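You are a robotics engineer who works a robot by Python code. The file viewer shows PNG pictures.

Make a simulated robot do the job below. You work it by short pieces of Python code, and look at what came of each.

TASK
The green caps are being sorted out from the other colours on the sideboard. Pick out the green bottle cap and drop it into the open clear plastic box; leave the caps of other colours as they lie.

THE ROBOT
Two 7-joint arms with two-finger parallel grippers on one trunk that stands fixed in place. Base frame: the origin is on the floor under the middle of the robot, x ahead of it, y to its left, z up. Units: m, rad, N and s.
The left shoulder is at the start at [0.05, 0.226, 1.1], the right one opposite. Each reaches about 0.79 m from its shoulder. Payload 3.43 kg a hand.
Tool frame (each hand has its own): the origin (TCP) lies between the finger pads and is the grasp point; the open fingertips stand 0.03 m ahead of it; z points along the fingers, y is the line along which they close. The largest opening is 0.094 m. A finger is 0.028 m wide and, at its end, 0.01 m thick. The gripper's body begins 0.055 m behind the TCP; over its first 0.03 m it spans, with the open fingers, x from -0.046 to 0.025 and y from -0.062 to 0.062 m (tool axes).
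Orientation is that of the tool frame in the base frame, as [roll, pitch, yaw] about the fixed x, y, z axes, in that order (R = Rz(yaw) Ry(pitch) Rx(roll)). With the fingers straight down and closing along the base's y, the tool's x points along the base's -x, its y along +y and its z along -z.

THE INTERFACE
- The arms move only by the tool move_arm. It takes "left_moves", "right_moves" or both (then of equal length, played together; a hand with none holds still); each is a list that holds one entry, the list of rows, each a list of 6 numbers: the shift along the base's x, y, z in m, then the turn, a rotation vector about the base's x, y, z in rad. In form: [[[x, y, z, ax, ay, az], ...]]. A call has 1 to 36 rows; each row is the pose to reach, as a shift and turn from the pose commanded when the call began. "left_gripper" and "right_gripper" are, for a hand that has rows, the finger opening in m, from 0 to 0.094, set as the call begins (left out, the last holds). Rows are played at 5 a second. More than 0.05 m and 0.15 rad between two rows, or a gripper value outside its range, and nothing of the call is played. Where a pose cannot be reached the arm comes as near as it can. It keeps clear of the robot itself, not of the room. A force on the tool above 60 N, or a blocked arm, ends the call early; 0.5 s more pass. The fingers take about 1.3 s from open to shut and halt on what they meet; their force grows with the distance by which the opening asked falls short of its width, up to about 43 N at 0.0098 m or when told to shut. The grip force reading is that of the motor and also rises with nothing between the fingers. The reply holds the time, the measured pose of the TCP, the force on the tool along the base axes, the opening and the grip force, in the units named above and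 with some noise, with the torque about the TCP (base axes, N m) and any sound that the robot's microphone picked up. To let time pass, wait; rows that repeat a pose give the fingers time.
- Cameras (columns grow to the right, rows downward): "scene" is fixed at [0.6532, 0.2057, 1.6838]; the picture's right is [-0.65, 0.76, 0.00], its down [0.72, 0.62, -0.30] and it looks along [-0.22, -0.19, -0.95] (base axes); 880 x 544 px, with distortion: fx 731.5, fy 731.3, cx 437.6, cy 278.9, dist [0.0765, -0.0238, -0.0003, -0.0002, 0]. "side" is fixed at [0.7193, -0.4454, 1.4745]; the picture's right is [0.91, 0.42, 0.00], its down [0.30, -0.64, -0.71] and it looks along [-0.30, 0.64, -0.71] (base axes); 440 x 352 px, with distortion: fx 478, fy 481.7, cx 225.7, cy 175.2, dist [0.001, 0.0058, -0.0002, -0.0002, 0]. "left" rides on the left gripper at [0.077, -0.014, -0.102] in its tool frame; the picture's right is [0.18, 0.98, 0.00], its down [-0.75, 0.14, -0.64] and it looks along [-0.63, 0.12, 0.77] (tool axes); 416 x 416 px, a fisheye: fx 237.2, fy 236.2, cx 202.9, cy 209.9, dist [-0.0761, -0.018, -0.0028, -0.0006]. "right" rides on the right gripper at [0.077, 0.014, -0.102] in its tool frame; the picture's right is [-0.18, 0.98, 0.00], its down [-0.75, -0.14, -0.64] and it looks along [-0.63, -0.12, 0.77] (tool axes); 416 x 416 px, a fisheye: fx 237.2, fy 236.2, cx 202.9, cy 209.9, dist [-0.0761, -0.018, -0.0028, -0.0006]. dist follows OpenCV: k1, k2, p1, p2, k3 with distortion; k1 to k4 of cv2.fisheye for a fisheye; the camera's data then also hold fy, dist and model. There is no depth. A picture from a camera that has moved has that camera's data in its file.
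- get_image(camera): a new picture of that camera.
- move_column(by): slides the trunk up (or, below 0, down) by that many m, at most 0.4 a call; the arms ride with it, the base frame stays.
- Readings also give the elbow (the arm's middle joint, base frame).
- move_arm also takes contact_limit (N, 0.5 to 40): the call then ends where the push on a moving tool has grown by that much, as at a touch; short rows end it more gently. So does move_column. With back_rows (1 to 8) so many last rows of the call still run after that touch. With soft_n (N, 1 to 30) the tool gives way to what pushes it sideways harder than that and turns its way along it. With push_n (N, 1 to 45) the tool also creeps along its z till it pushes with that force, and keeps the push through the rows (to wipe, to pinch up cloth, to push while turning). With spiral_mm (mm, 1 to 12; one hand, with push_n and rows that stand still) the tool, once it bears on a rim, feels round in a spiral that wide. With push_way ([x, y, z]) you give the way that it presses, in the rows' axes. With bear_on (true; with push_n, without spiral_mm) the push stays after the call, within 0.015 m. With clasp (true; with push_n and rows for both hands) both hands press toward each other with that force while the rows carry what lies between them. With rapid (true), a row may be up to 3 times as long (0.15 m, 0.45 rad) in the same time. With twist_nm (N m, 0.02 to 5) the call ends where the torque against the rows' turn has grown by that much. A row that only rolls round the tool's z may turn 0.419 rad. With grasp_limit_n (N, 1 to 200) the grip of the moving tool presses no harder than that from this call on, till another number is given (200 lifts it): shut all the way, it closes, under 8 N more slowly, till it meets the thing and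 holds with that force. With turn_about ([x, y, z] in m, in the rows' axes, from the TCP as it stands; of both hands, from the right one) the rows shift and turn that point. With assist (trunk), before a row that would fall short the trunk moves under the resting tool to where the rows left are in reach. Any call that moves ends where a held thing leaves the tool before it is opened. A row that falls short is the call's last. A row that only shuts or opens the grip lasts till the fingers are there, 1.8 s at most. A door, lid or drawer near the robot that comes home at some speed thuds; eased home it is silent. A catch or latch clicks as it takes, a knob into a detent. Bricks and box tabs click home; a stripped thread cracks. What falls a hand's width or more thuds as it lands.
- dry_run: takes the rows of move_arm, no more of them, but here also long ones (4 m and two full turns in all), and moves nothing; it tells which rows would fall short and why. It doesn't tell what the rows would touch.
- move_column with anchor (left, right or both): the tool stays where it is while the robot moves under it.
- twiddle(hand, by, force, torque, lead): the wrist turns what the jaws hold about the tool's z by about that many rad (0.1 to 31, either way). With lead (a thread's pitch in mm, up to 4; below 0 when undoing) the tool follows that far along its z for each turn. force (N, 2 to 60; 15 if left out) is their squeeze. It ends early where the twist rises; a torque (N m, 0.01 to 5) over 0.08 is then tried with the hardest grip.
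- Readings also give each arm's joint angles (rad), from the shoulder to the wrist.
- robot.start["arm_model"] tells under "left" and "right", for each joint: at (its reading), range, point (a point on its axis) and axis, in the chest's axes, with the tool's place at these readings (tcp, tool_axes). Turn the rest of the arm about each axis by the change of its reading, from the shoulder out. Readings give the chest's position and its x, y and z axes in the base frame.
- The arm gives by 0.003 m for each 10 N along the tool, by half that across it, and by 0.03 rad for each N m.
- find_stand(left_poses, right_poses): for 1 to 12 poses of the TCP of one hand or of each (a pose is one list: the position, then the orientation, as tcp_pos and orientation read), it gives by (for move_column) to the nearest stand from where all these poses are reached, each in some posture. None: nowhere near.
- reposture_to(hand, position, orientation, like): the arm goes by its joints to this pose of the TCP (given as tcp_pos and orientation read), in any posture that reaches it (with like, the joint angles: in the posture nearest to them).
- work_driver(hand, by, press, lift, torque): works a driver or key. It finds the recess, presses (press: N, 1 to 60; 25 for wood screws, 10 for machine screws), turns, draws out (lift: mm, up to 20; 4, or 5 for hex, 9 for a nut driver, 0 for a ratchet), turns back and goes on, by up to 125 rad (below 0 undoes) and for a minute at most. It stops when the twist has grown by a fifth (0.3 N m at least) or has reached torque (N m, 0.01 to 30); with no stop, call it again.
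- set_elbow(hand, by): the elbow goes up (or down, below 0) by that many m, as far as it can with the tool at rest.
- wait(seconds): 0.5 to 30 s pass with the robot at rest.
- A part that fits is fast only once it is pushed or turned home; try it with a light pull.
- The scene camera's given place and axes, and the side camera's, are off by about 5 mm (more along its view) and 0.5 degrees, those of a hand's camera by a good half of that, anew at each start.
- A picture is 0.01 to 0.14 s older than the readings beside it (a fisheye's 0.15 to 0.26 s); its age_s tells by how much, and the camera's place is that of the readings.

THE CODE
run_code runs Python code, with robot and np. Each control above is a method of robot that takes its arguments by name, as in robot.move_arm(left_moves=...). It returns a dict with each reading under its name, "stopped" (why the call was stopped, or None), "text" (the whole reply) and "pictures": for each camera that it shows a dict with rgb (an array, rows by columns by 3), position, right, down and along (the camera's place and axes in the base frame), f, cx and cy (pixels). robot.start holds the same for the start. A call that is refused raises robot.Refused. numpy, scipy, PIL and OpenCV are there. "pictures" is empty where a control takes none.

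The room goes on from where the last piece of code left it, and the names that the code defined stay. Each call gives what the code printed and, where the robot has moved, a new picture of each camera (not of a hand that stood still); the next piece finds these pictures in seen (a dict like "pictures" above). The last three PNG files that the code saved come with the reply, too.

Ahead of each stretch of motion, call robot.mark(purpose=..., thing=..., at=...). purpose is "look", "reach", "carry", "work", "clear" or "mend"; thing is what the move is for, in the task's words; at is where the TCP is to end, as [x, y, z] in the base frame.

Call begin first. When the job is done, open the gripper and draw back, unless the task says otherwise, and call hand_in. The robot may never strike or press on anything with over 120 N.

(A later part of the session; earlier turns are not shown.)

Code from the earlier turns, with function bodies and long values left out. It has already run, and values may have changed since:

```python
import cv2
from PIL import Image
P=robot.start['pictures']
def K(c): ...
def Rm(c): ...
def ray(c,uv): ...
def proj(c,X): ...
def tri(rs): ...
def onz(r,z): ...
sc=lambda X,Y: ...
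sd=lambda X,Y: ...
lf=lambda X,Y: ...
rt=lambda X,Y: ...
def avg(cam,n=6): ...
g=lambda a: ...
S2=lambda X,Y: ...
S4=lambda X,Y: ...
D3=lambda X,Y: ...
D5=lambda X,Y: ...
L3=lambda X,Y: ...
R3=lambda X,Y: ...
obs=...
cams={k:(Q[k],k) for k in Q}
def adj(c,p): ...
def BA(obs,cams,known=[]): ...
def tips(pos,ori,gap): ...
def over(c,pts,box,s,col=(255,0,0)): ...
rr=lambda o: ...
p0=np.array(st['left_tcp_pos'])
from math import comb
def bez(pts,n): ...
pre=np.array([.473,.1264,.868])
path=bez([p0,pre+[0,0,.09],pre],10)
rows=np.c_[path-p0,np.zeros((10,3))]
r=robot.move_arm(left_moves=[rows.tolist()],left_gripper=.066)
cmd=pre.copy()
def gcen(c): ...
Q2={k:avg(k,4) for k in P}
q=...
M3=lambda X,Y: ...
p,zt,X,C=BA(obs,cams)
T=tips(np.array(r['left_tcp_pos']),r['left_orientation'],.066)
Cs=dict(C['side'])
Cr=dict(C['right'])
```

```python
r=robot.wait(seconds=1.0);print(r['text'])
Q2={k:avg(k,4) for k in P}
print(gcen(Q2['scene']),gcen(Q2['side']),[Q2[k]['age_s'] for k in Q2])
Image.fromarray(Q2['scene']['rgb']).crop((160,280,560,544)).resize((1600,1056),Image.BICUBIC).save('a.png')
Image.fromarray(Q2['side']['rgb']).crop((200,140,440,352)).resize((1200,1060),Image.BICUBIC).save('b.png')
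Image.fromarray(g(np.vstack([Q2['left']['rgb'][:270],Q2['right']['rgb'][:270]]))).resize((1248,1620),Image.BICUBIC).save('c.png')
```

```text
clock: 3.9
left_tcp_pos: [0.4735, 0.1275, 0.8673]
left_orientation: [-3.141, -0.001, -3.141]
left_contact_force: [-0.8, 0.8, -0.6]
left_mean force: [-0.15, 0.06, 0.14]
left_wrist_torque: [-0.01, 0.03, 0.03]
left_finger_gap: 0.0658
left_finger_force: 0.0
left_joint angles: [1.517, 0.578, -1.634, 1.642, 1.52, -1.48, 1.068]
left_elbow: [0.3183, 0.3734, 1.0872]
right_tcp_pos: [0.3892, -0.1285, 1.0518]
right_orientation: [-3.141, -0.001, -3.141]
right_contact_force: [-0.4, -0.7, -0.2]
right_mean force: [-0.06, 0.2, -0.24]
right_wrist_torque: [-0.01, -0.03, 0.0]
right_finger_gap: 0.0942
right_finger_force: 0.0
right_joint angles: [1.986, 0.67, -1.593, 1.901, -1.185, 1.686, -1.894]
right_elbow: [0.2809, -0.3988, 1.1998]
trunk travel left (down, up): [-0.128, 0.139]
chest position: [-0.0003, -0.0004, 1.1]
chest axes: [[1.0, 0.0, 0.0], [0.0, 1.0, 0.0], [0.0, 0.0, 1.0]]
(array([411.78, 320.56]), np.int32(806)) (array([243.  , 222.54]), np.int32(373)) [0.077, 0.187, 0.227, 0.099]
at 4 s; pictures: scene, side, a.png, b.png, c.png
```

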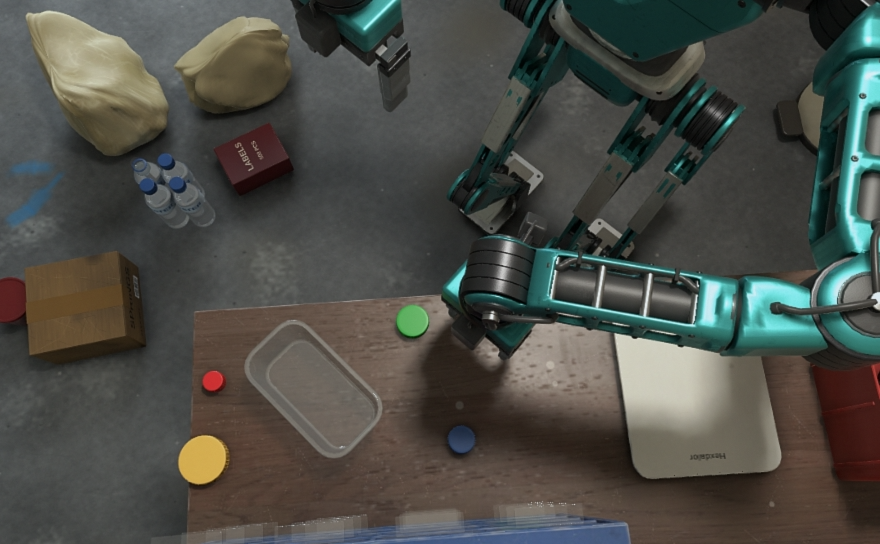

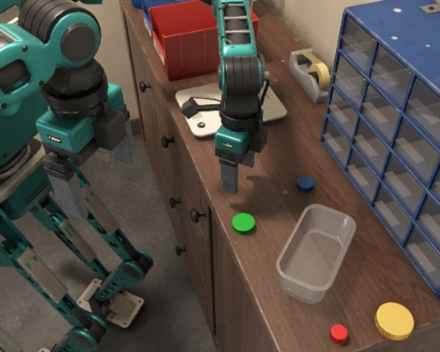

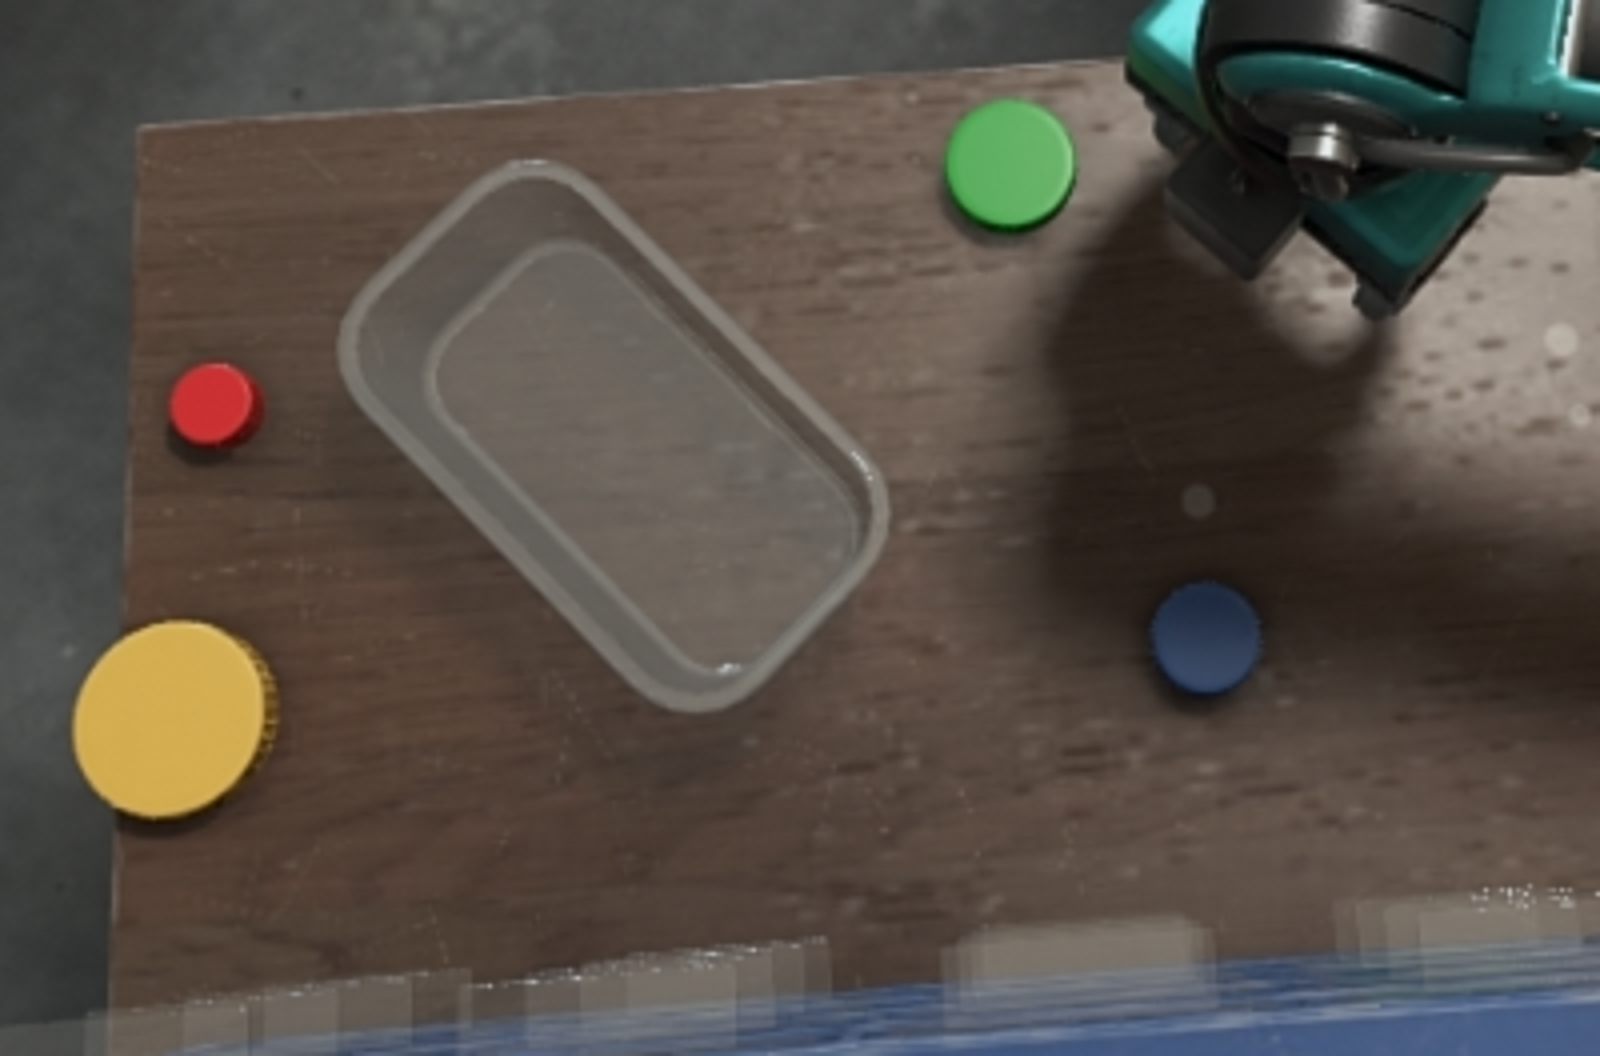

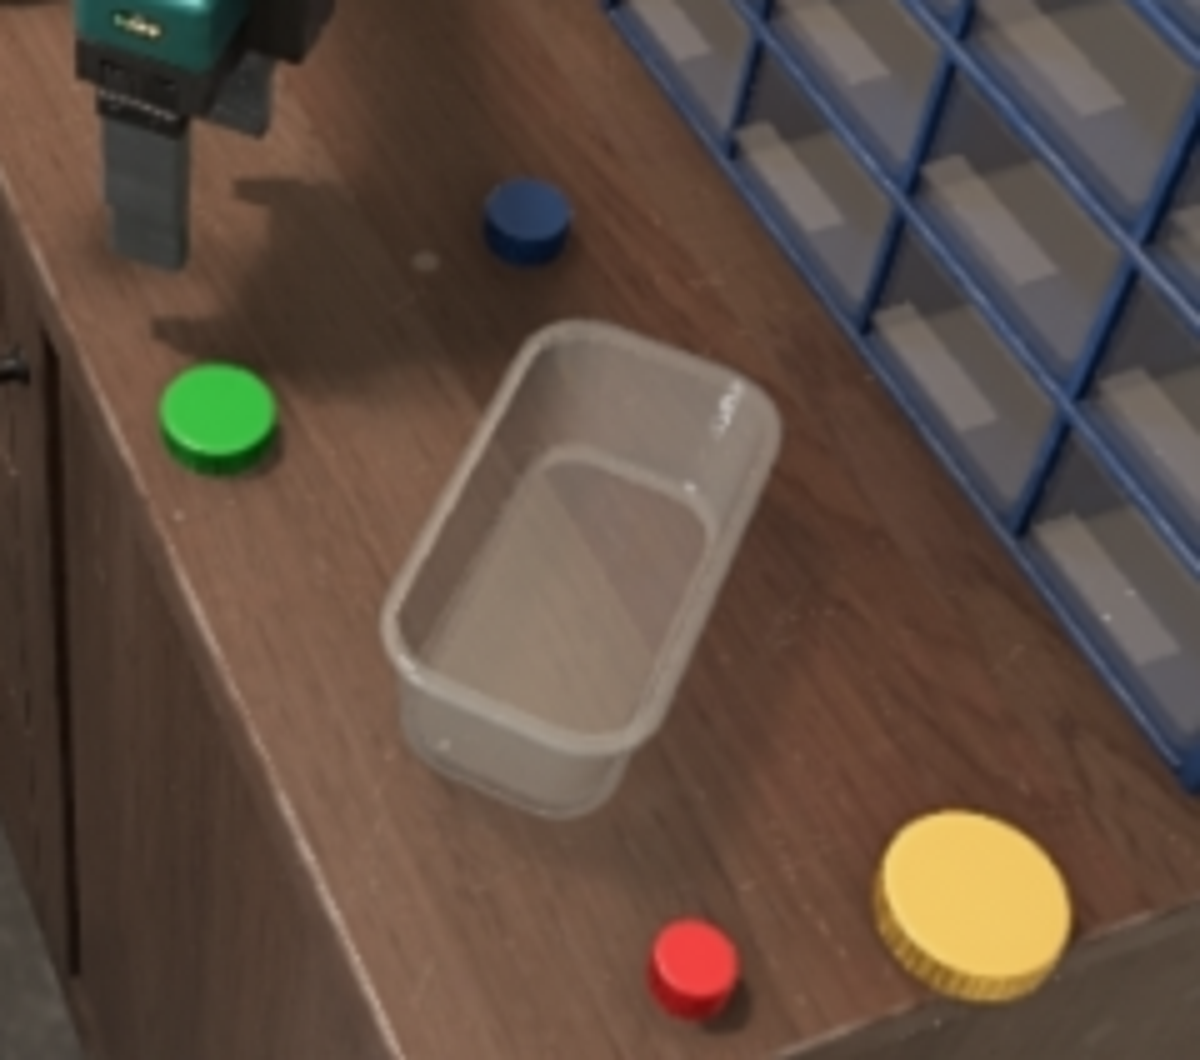

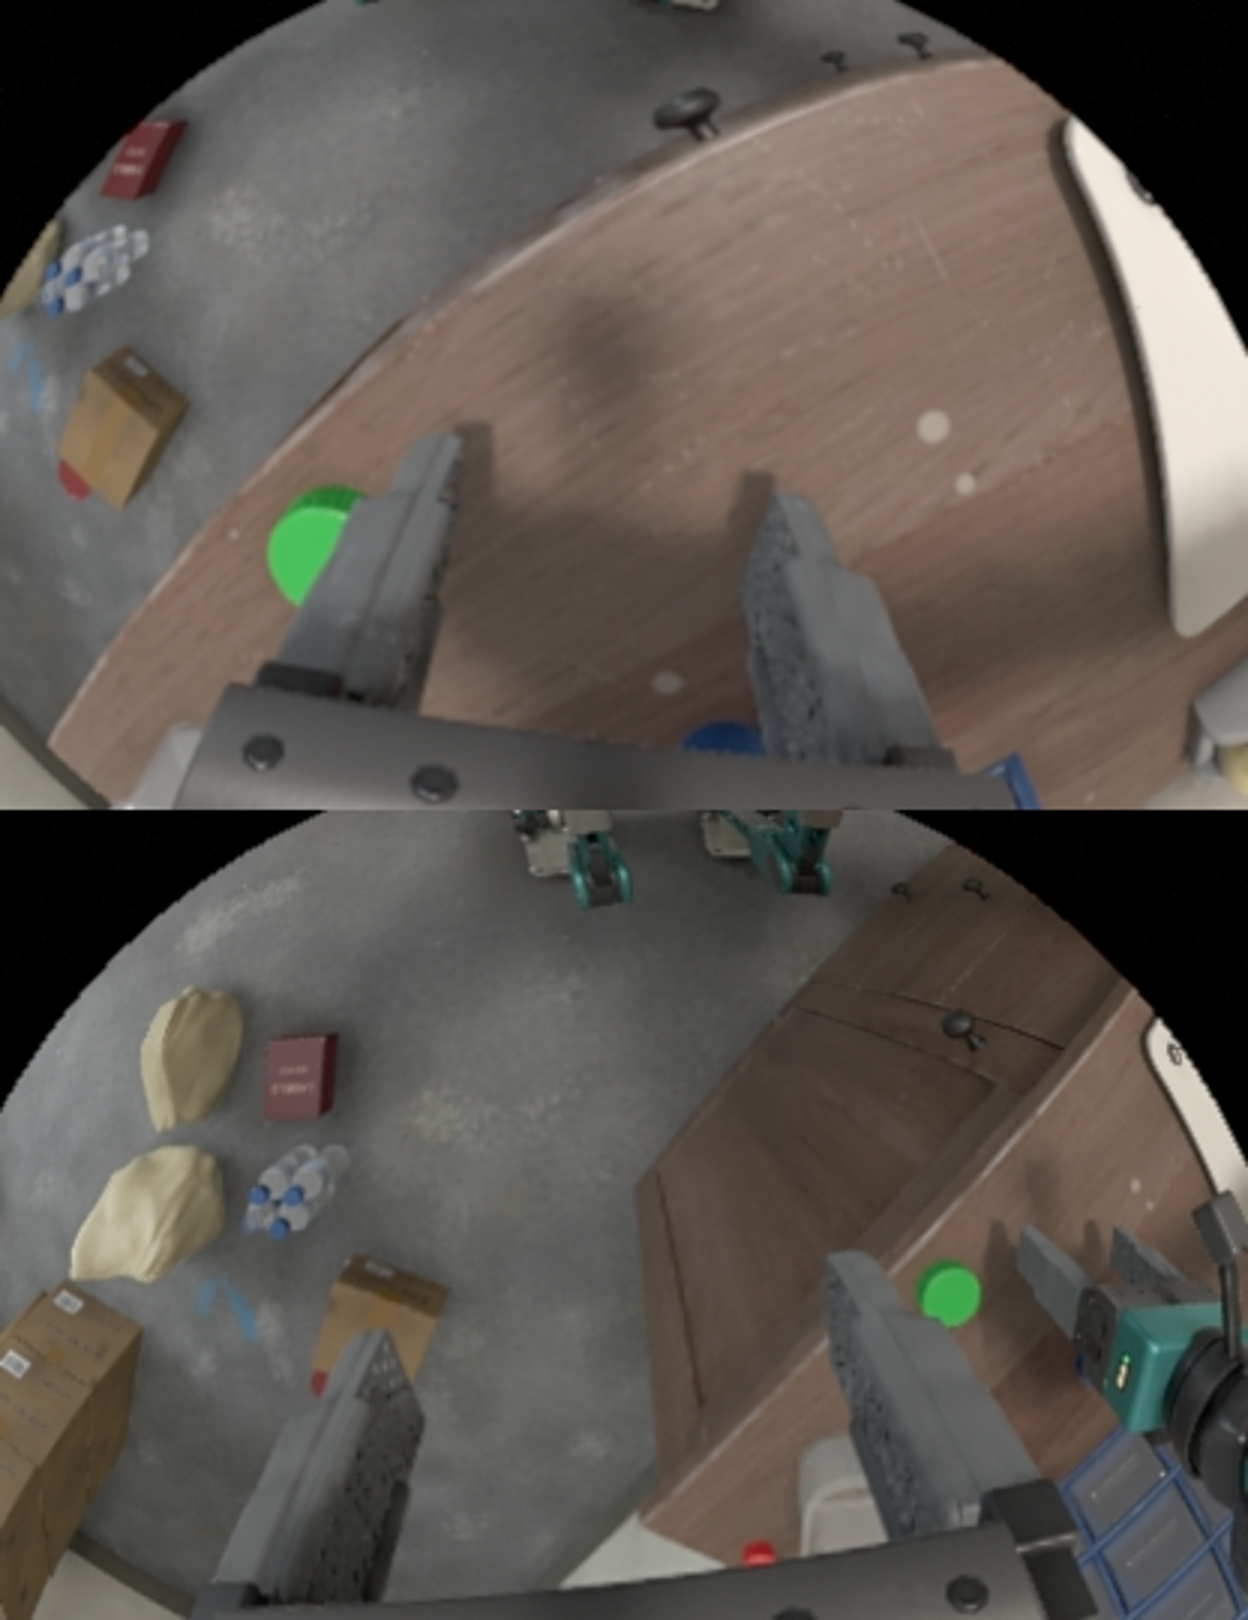

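```python
obs['green2']=[S4(1009,162),D5(218,407),R3(951,1298)]
G2=tri([ray(C[c],uv) for c,uv in obs['green2']]);print(G2)
G2=G2[0]
off=np.array(r['left_tcp_pos'])-cmd
grasp=np.array([G2[0]-.0025,G2[1]-.0005,.8295])
tg=grasp-off
path=bez([cmd,[*tg[:2],.878],[*tg[:2],.872],tg],9);print(path.round(4))
assert np.linalg.norm(grasp[:2]-[.518,.054])<.004
robot.mark(purpose='reach',thing='green bottle cap',at=grasp.tolist())
r=robot.move_arm(left_moves=[np.c_[path-cmd,np.zeros((len(path),3))].tolist()]);cmd=tg.copy()
print(r['text'])
```

```text
(array([0.5213, 0.0524, 0.8107]), [0.0012, 0.0006, 0.0017])
[[0.4751 0.1229 0.8685]
 [0.4807 0.1135 0.8696]
 [0.4889 0.0999 0.8711]
 [0.4986 0.0837 0.8722]
 [0.5088 0.0666 0.8709]
 [0.5166 0.0536 0.8609]
 [0.5182 0.051  0.8453]
 [0.5183 0.0508 0.8343]
 [0.5183 0.0508 0.8302]]
clock: 5.9
left_tcp_pos: [0.5182, 0.0502, 0.8304]
left_orientation: [-3.141, -0.001, -3.141]
left_contact_force: [-0.1, 0.6, 0.8]
left_wrist_torque: [-0.01, -0.03, -0.02]
left_finger_gap: 0.0658
left_finger_force: 0.3
left_joint angles: [1.452, 0.267, -1.653, 1.265, 1.496, -1.426, 1.009]
left_elbow: [0.3461, 0.2857, 1.068]
right_tcp_pos: [0.3891, -0.1285, 1.0518]
right_orientation: [-3.141, -0.001, -3.141]
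right_contact_force: [1.3, 0.4, 1.3]
right_wrist_torque: [-0.01, 0.04, 0.01]
right_finger_gap: 0.0942
right_finger_force: 0.0
right_joint angles: [1.984, 0.67, -1.595, 1.901, -1.187, 1.684, -1.894]
right_elbow: [0.2809, -0.3988, 1.1998]
left joints allow a turn about the tool's z of: [4.014, -1.92]
trunk travel left (down, up): [-0.128, 0.139]
chest position: [-0.0003, -0.0004, 1.1006]
chest axes: [[1.0, 0.0, 0.0], [0.0, 1.0, 0.0], [0.0, 0.0, 1.0]]
at 6 s; pictures: scene, left, side
```

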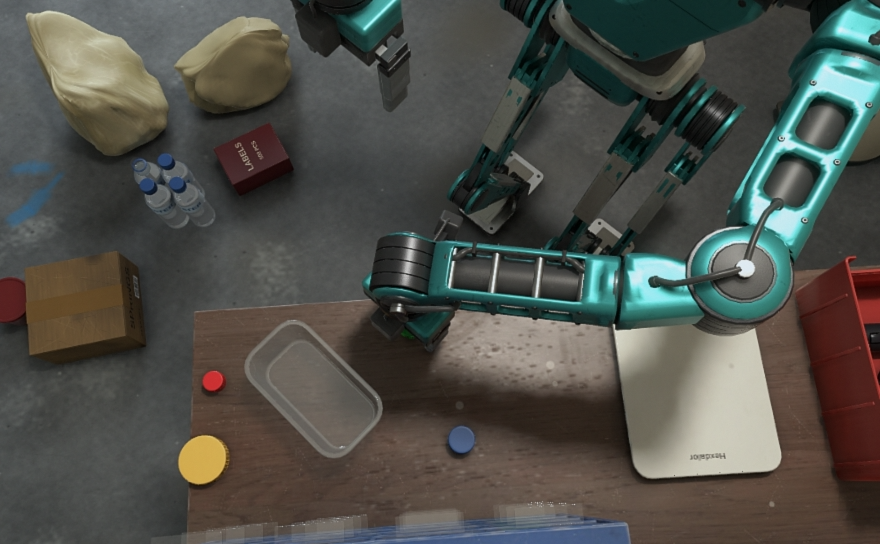

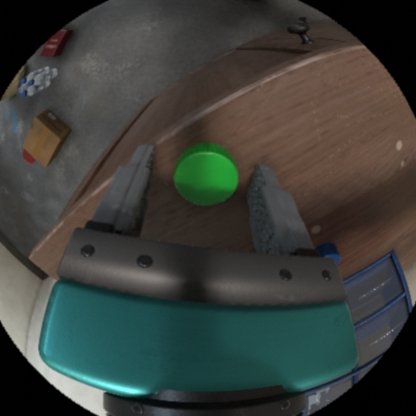

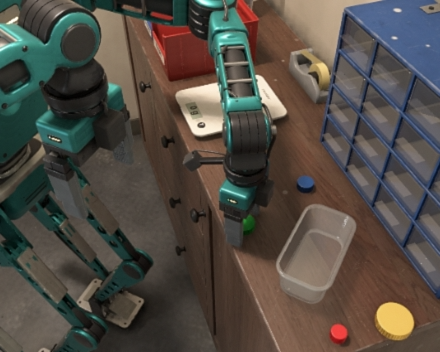

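```python
cl=adj(avg('left',3),p[2]);cr=adj(avg('right',3),p[3]);cs=adj(avg('side',3),p[1])
T=tips(np.array(r['left_tcp_pos']),r['left_orientation'],.066)
th=np.linspace(0,2*np.pi,20,endpoint=False)
ring=np.vstack([np.c_[G2[0]+.0205*np.cos(th),G2[1]+.0205*np.sin(th),np.full(20,z)] for z in(.8086,.796)])
A=np.vstack([T,ring])
Image.fromarray(over(cl,A,(110,120,310,240),7)).save('a.png')
Image.fromarray(np.hstack([over(cs,T,(200,170,300,270),8),over(cr,T,(270,110,370,210),8)])).save('b.png')
```

```text
at 6 s; pictures: a.png, b.png
```

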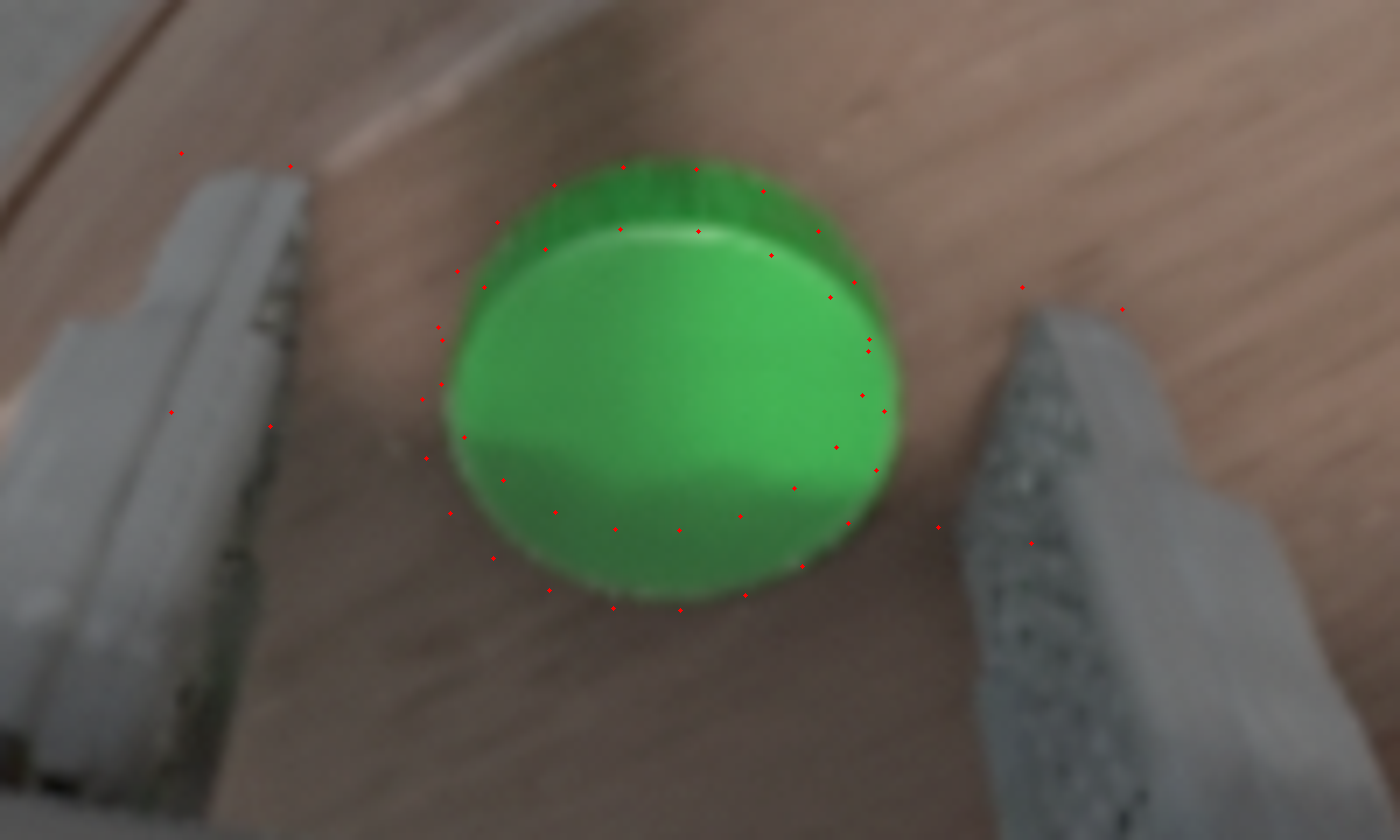

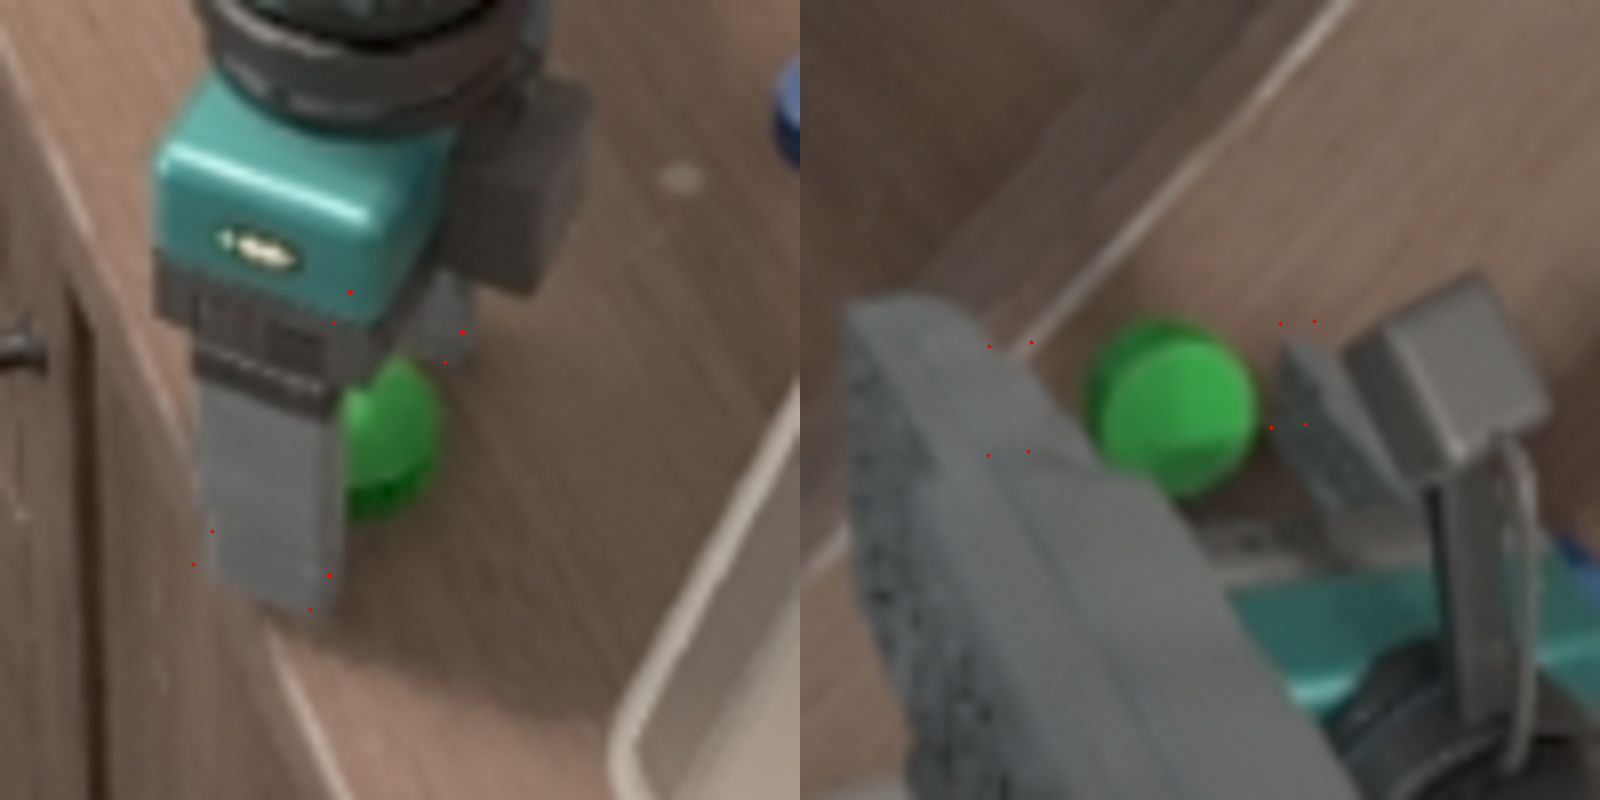

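```python
d=np.array([0,.002,-.001])
robot.mark(purpose='reach',thing='green bottle cap',at=(cmd+d).tolist())
r=robot.move_arm(left_moves=[[[*d,0,0,0]]],left_gripper=0.0,grasp_limit_n=15);cmd=cmd+d
print(r['text'])
```

```text
clock: 7.1
left_tcp_pos: [0.5185, 0.054, 0.8294]
left_orientation: [3.141, -0.001, -3.14]
left_contact_force: [-0.4, 0.6, 3.0]
left_wrist_torque: [0.02, 0.04, 0.0]
left_finger_gap: 0.0506
left_finger_force: 0.1
left_joint angles: [1.45, 0.271, -1.653, 1.265, 1.494, -1.428, 1.007]
left_elbow: [0.3461, 0.2857, 1.068]
right_tcp_pos: [0.389, -0.1286, 1.0518]
right_orientation: [-3.141, -0.001, -3.141]
right_contact_force: [0.9, -1.0, 0.1]
right_wrist_torque: [-0.01, -0.01, 0.01]
right_finger_gap: 0.0942
right_finger_force: 0.1
right_joint angles: [1.984, 0.67, -1.595, 1.901, -1.187, 1.684, -1.894]
right_elbow: [0.2809, -0.3988, 1.1998]
left joints allow a turn about the tool's z of: [4.014, -1.92]
trunk travel left (down, up): [-0.128, 0.139]
chest position: [-0.0004, -0.0004, 1.1005]
chest axes: [[1.0, 0.0, 0.0002], [0.0, 1.0, 0.0], [-0.0002, 0.0, 1.0]]
at 7 s; pictures: scene, left, side
```

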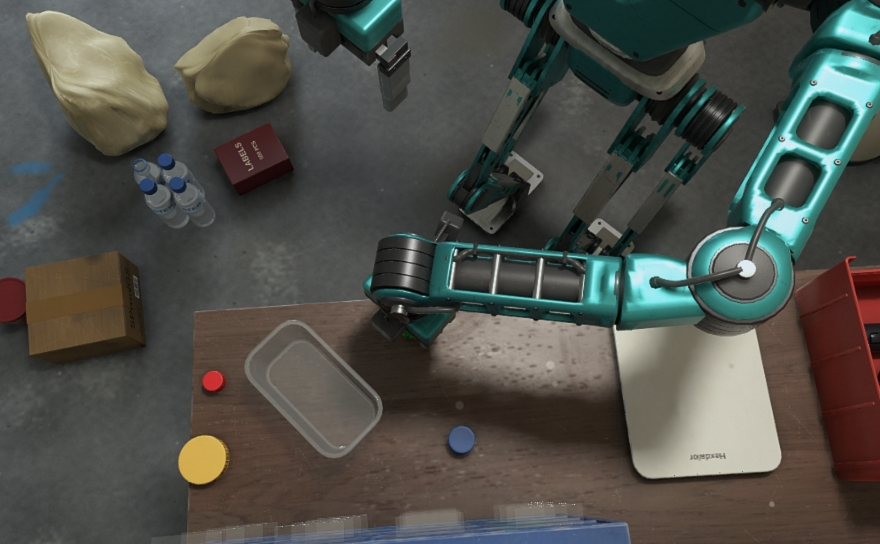

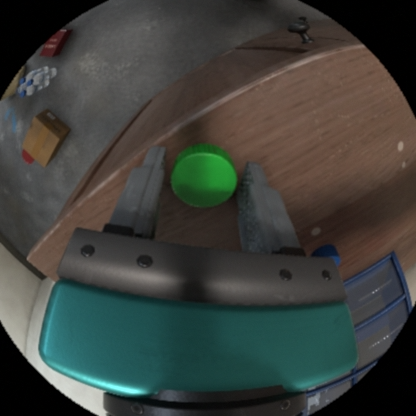

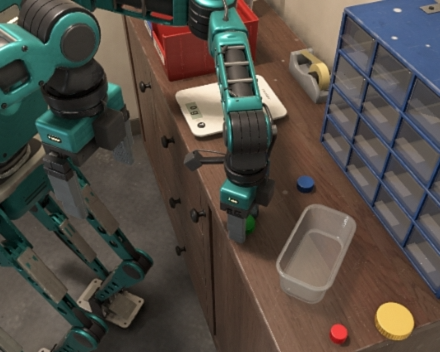

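```python
r=robot.wait(seconds=.5)
print({k:r[k] for k in('clock','left_tcp_pos','left_finger_gap','left_finger_force','left_contact_force','left_mean force')})
```

```text
{'clock': 8.4, 'left_tcp_pos': [0.5185, 0.0542, 0.8294], 'left_finger_gap': 0.0397, 'left_finger_force': 13.2, 'left_contact_force': [0.2, -0.2, 3.5], 'left_mean force': [0.13, 0.0, 2.96]}
at 8 s; pictures: scene, left, side
```

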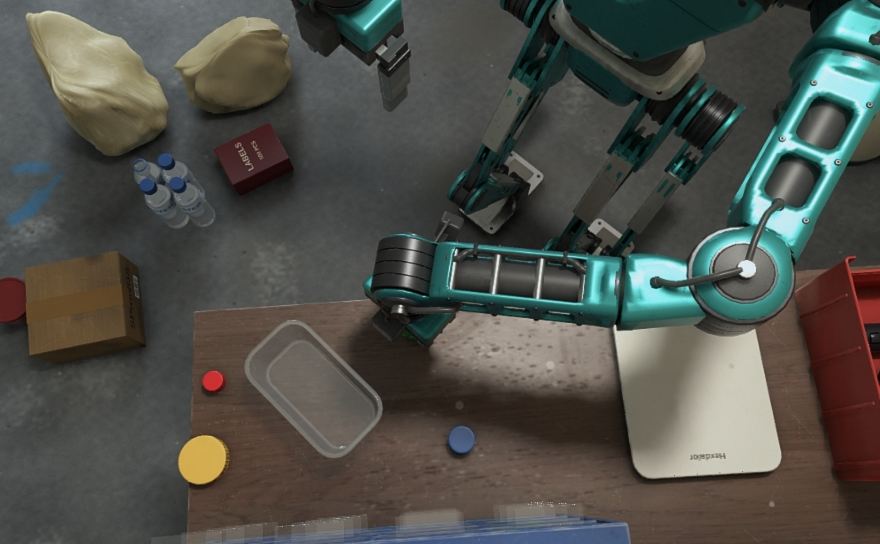

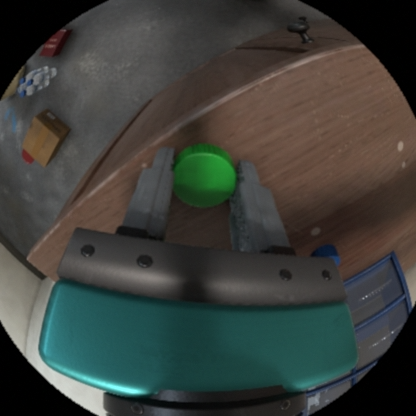

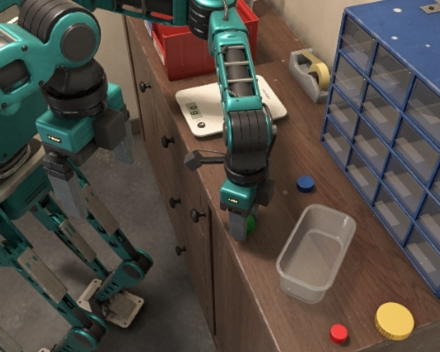

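```python
L=.026;A20=np.radians(20)
zax=lambda a:np.array([np.sin(a),0,-np.cos(a)])
c0=cmd+L*zax(0)
pc=bez([[*c0,0],[c0[0],c0[1],.925,0],[.635,.036,.94,A20],[.657,.033,.885,A20]],12)
tc=np.array([q[:3]-L*zax(q[3]) for q in pc]);print(pc.round(3))
rows=np.c_[tc-cmd,np.zeros(len(pc)),-pc[:,3],np.zeros(len(pc))]
rel=np.array([.660,.033,.820])-L*zax(A20)
dr=robot.dry_run(left_moves=[rows.tolist()+[[*(rel-cmd),0,-A20,0]]])['text'];print(dr)
if dr.startswith('every row'):
    robot.mark(purpose='carry',thing='green bottle cap',at=tc[-1].tolist())
    r=robot.move_arm(left_moves=[rows.tolist()]);cmd=tc[-1].copy();print(r['text'])
```

```text
[[0.518 0.053 0.808 0.   ]
 [0.519 0.053 0.82  0.002]
 [0.522 0.052 0.838 0.011]
 [0.529 0.051 0.86  0.031]
 [0.542 0.049 0.882 0.069]
 [0.562 0.047 0.901 0.125]
 [0.586 0.043 0.913 0.193]
 [0.612 0.039 0.915 0.26 ]
 [0.634 0.036 0.91  0.312]
 [0.648 0.034 0.899 0.34 ]
 [0.655 0.033 0.889 0.348]
 [0.657 0.033 0.885 0.349]]
every row is in reach
clock: 11.2
left_tcp_pos: [0.6505, 0.0336, 0.9097]
left_orientation: [-3.139, 0.345, -3.141]
left_contact_force: [0.0, -0.4, -0.4]
left_wrist_torque: [0.01, 0.0, -0.01]
left_finger_gap: 0.0397
left_finger_force: 12.4
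left_joint angles: [1.557, 0.038, -1.597, 0.78, 1.342, -1.29, 0.778]
left_elbow: [0.3549, 0.2175, 1.0973]
right_tcp_pos: [0.3892, -0.1285, 1.0518]
right_orientation: [-3.141, -0.001, -3.141]
right_contact_force: [0.1, 0.0, -0.4]
right_wrist_torque: [-0.02, 0.0, -0.04]
right_finger_gap: 0.0942
right_finger_force: 0.1
right_joint angles: [1.984, 0.67, -1.595, 1.901, -1.187, 1.684, -1.894]
right_elbow: [0.2809, -0.3988, 1.1998]
left joints allow a turn about the tool's z of: [3.665, -2.269]
trunk travel left (down, up): [-0.128, 0.139]
chest position: [-0.0002, -0.0004, 1.1006]
chest axes: [[1.0, 0.0, -0.0001], [0.0, 1.0, 0.0], [0.0001, 0.0, 1.0]]
at 11 s; pictures: scene, left, side
```

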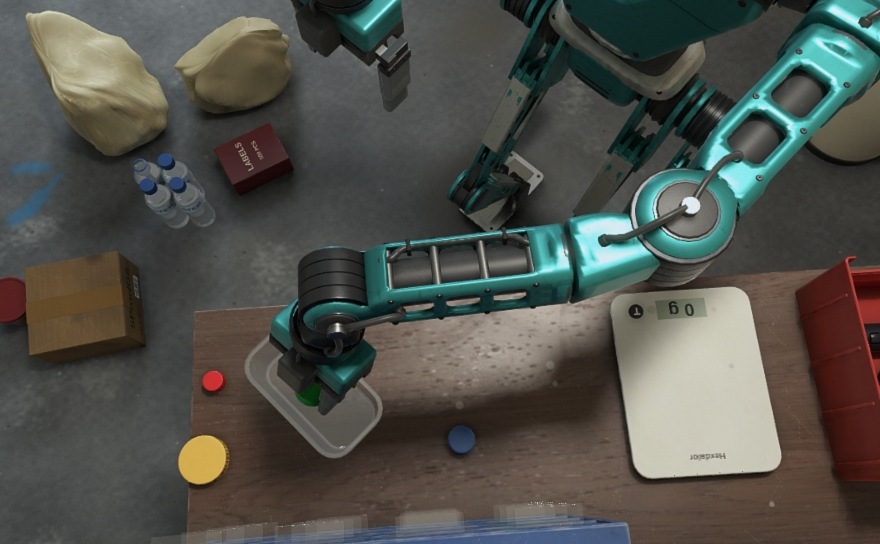

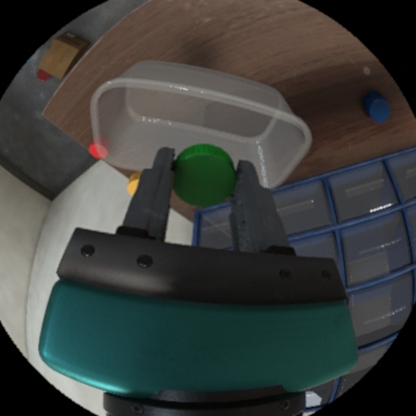

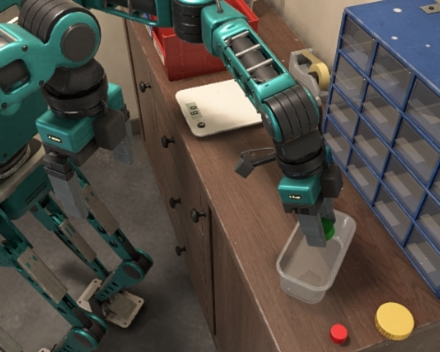

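```python
tg=cmd+[.001,0,-.063]
path=bez([cmd,tg],6)
robot.mark(purpose='carry',thing='green bottle cap',at=tg.tolist())
r=robot.move_arm(left_moves=[np.c_[path-cmd,np.zeros((6,3))].tolist()]);cmd=tg.copy()
print({k:r[k] for k in('stopped','clock','left_tcp_pos','left_finger_gap','left_finger_force','left_contact_force')})
```

```text
{'stopped': None, 'clock': 12.8, 'left_tcp_pos': [0.6487, 0.0353, 0.8453], 'left_finger_gap': 0.0397, 'left_finger_force': 12.7, 'left_contact_force': [1.2, -0.7, -0.1]}
at 13 s; pictures: scene, left, side
```

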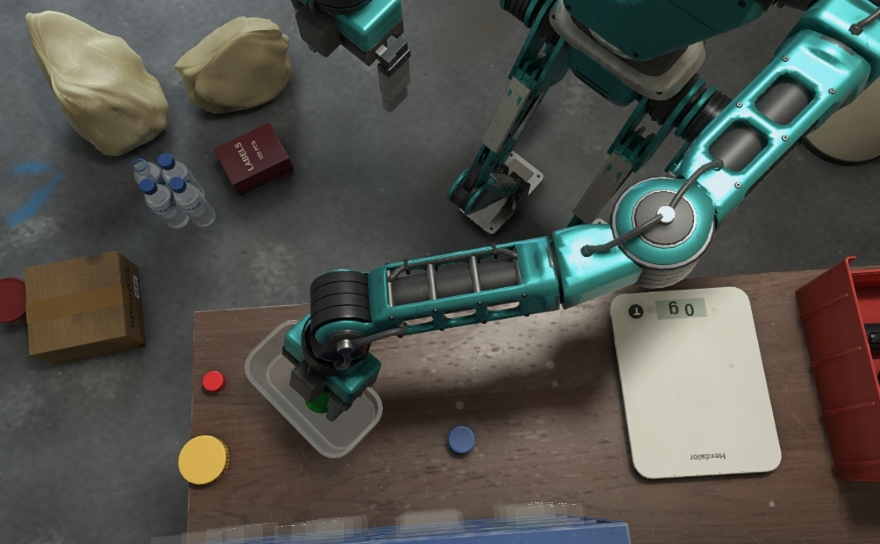

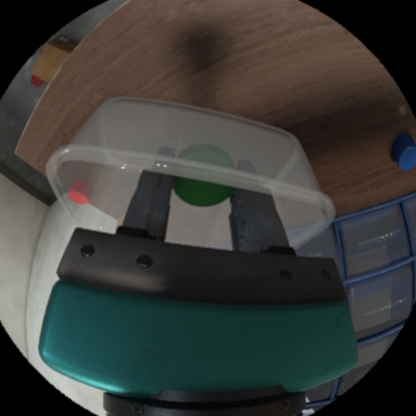

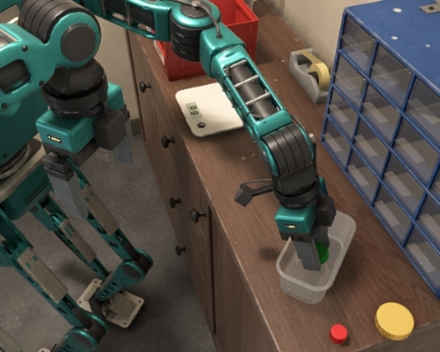

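```python
robot.mark(purpose='clear',thing='green bottle cap',at=cmd.tolist())
r=robot.move_arm(left_moves=[[[0]*6]],left_gripper=.062)
print(r['text'])
```

```text
clock: 13.5
left_tcp_pos: [0.6486, 0.0352, 0.8452]
left_orientation: [-3.138, 0.345, -3.14]
left_contact_force: [-0.5, 0.1, 0.1]
left_mean force: [0.0, -0.14, 0.07]
left_wrist_torque: [-0.04, 0.0, 0.0]
left_finger_gap: 0.0615
left_finger_force: 0.0
left_joint angles: [1.463, 0.016, -1.66, 0.726, 1.325, -1.175, 0.782]
left_elbow: [0.3521, 0.2081, 1.0638]
right_tcp_pos: [0.3892, -0.1285, 1.0518]
right_orientation: [-3.141, -0.001, -3.141]
right_contact_force: [0.4, 0.5, 0.2]
right_mean force: [-0.05, -0.07, -0.28]
right_wrist_torque: [-0.01, 0.02, -0.06]
right_finger_gap: 0.0942
right_finger_force: 0.0
right_joint angles: [1.984, 0.67, -1.595, 1.901, -1.187, 1.684, -1.894]
right_elbow: [0.2809, -0.3988, 1.1998]
left joints allow a turn about the tool's z of: [3.665, -2.269]
trunk travel left (down, up): [-0.128, 0.139]
chest position: [-0.0003, -0.0004, 1.1002]
chest axes: [[1.0, 0.0, 0.0], [0.0, 1.0, 0.0], [0.0, 0.0, 1.0]]
at 14 s; pictures: scene, left, side
```

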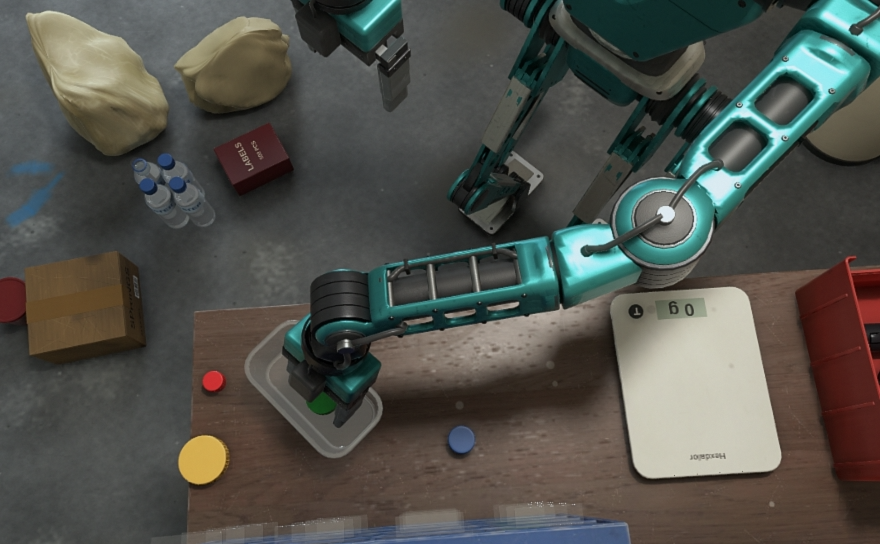

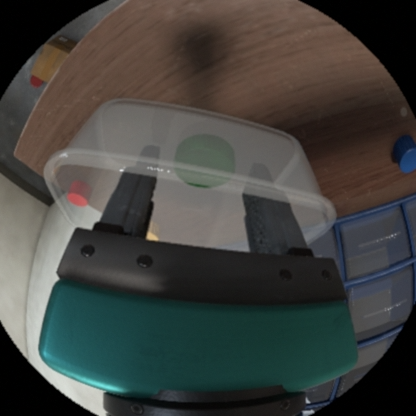

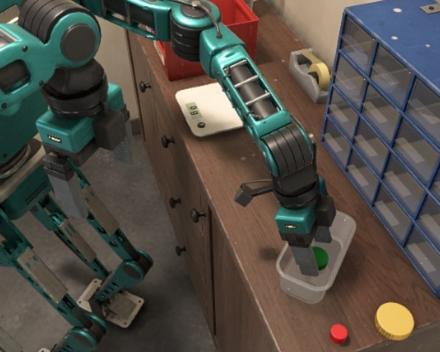

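```python
tg=np.array([.555,.075,1.0])
path=bez([cmd,cmd+[0,0,.10],cmd+[-.01,0,.135],tg],9);print(path.round(3))
robot.mark(purpose='clear',thing='open clear plastic box',at=tg.tolist())
r=robot.move_arm(left_moves=[np.c_[path-cmd,np.zeros((9,3))].tolist()]);cmd=tg.copy()
print({k:r[k] for k in('stopped','clock','left_tcp_pos','left_finger_gap','left_contact_force')})
F={k:avg(k,2) for k in('scene','side')}
Image.fromarray(F['scene']['rgb']).crop((160,280,560,544)).resize((1600,1056),Image.BICUBIC).save('a.png')
Image.fromarray(F['side']['rgb']).crop((200,140,440,352)).resize((1200,1060),Image.BICUBIC).save('b.png')
```

```text
[[0.649 0.033 0.854]
 [0.649 0.033 0.873]
 [0.647 0.033 0.901]
 [0.642 0.035 0.934]
 [0.626 0.041 0.965]
 [0.602 0.052 0.984]
 [0.578 0.064 0.994]
 [0.561 0.072 0.999]
 [0.555 0.075 1.   ]]
{'stopped': None, 'clock': 15.7, 'left_tcp_pos': [0.5546, 0.0754, 1.0001], 'left_finger_gap': 0.0615, 'left_contact_force': [0.1, 0.0, -0.9]}
at 16 s; pictures: scene, left, side, a.png, b.png
```

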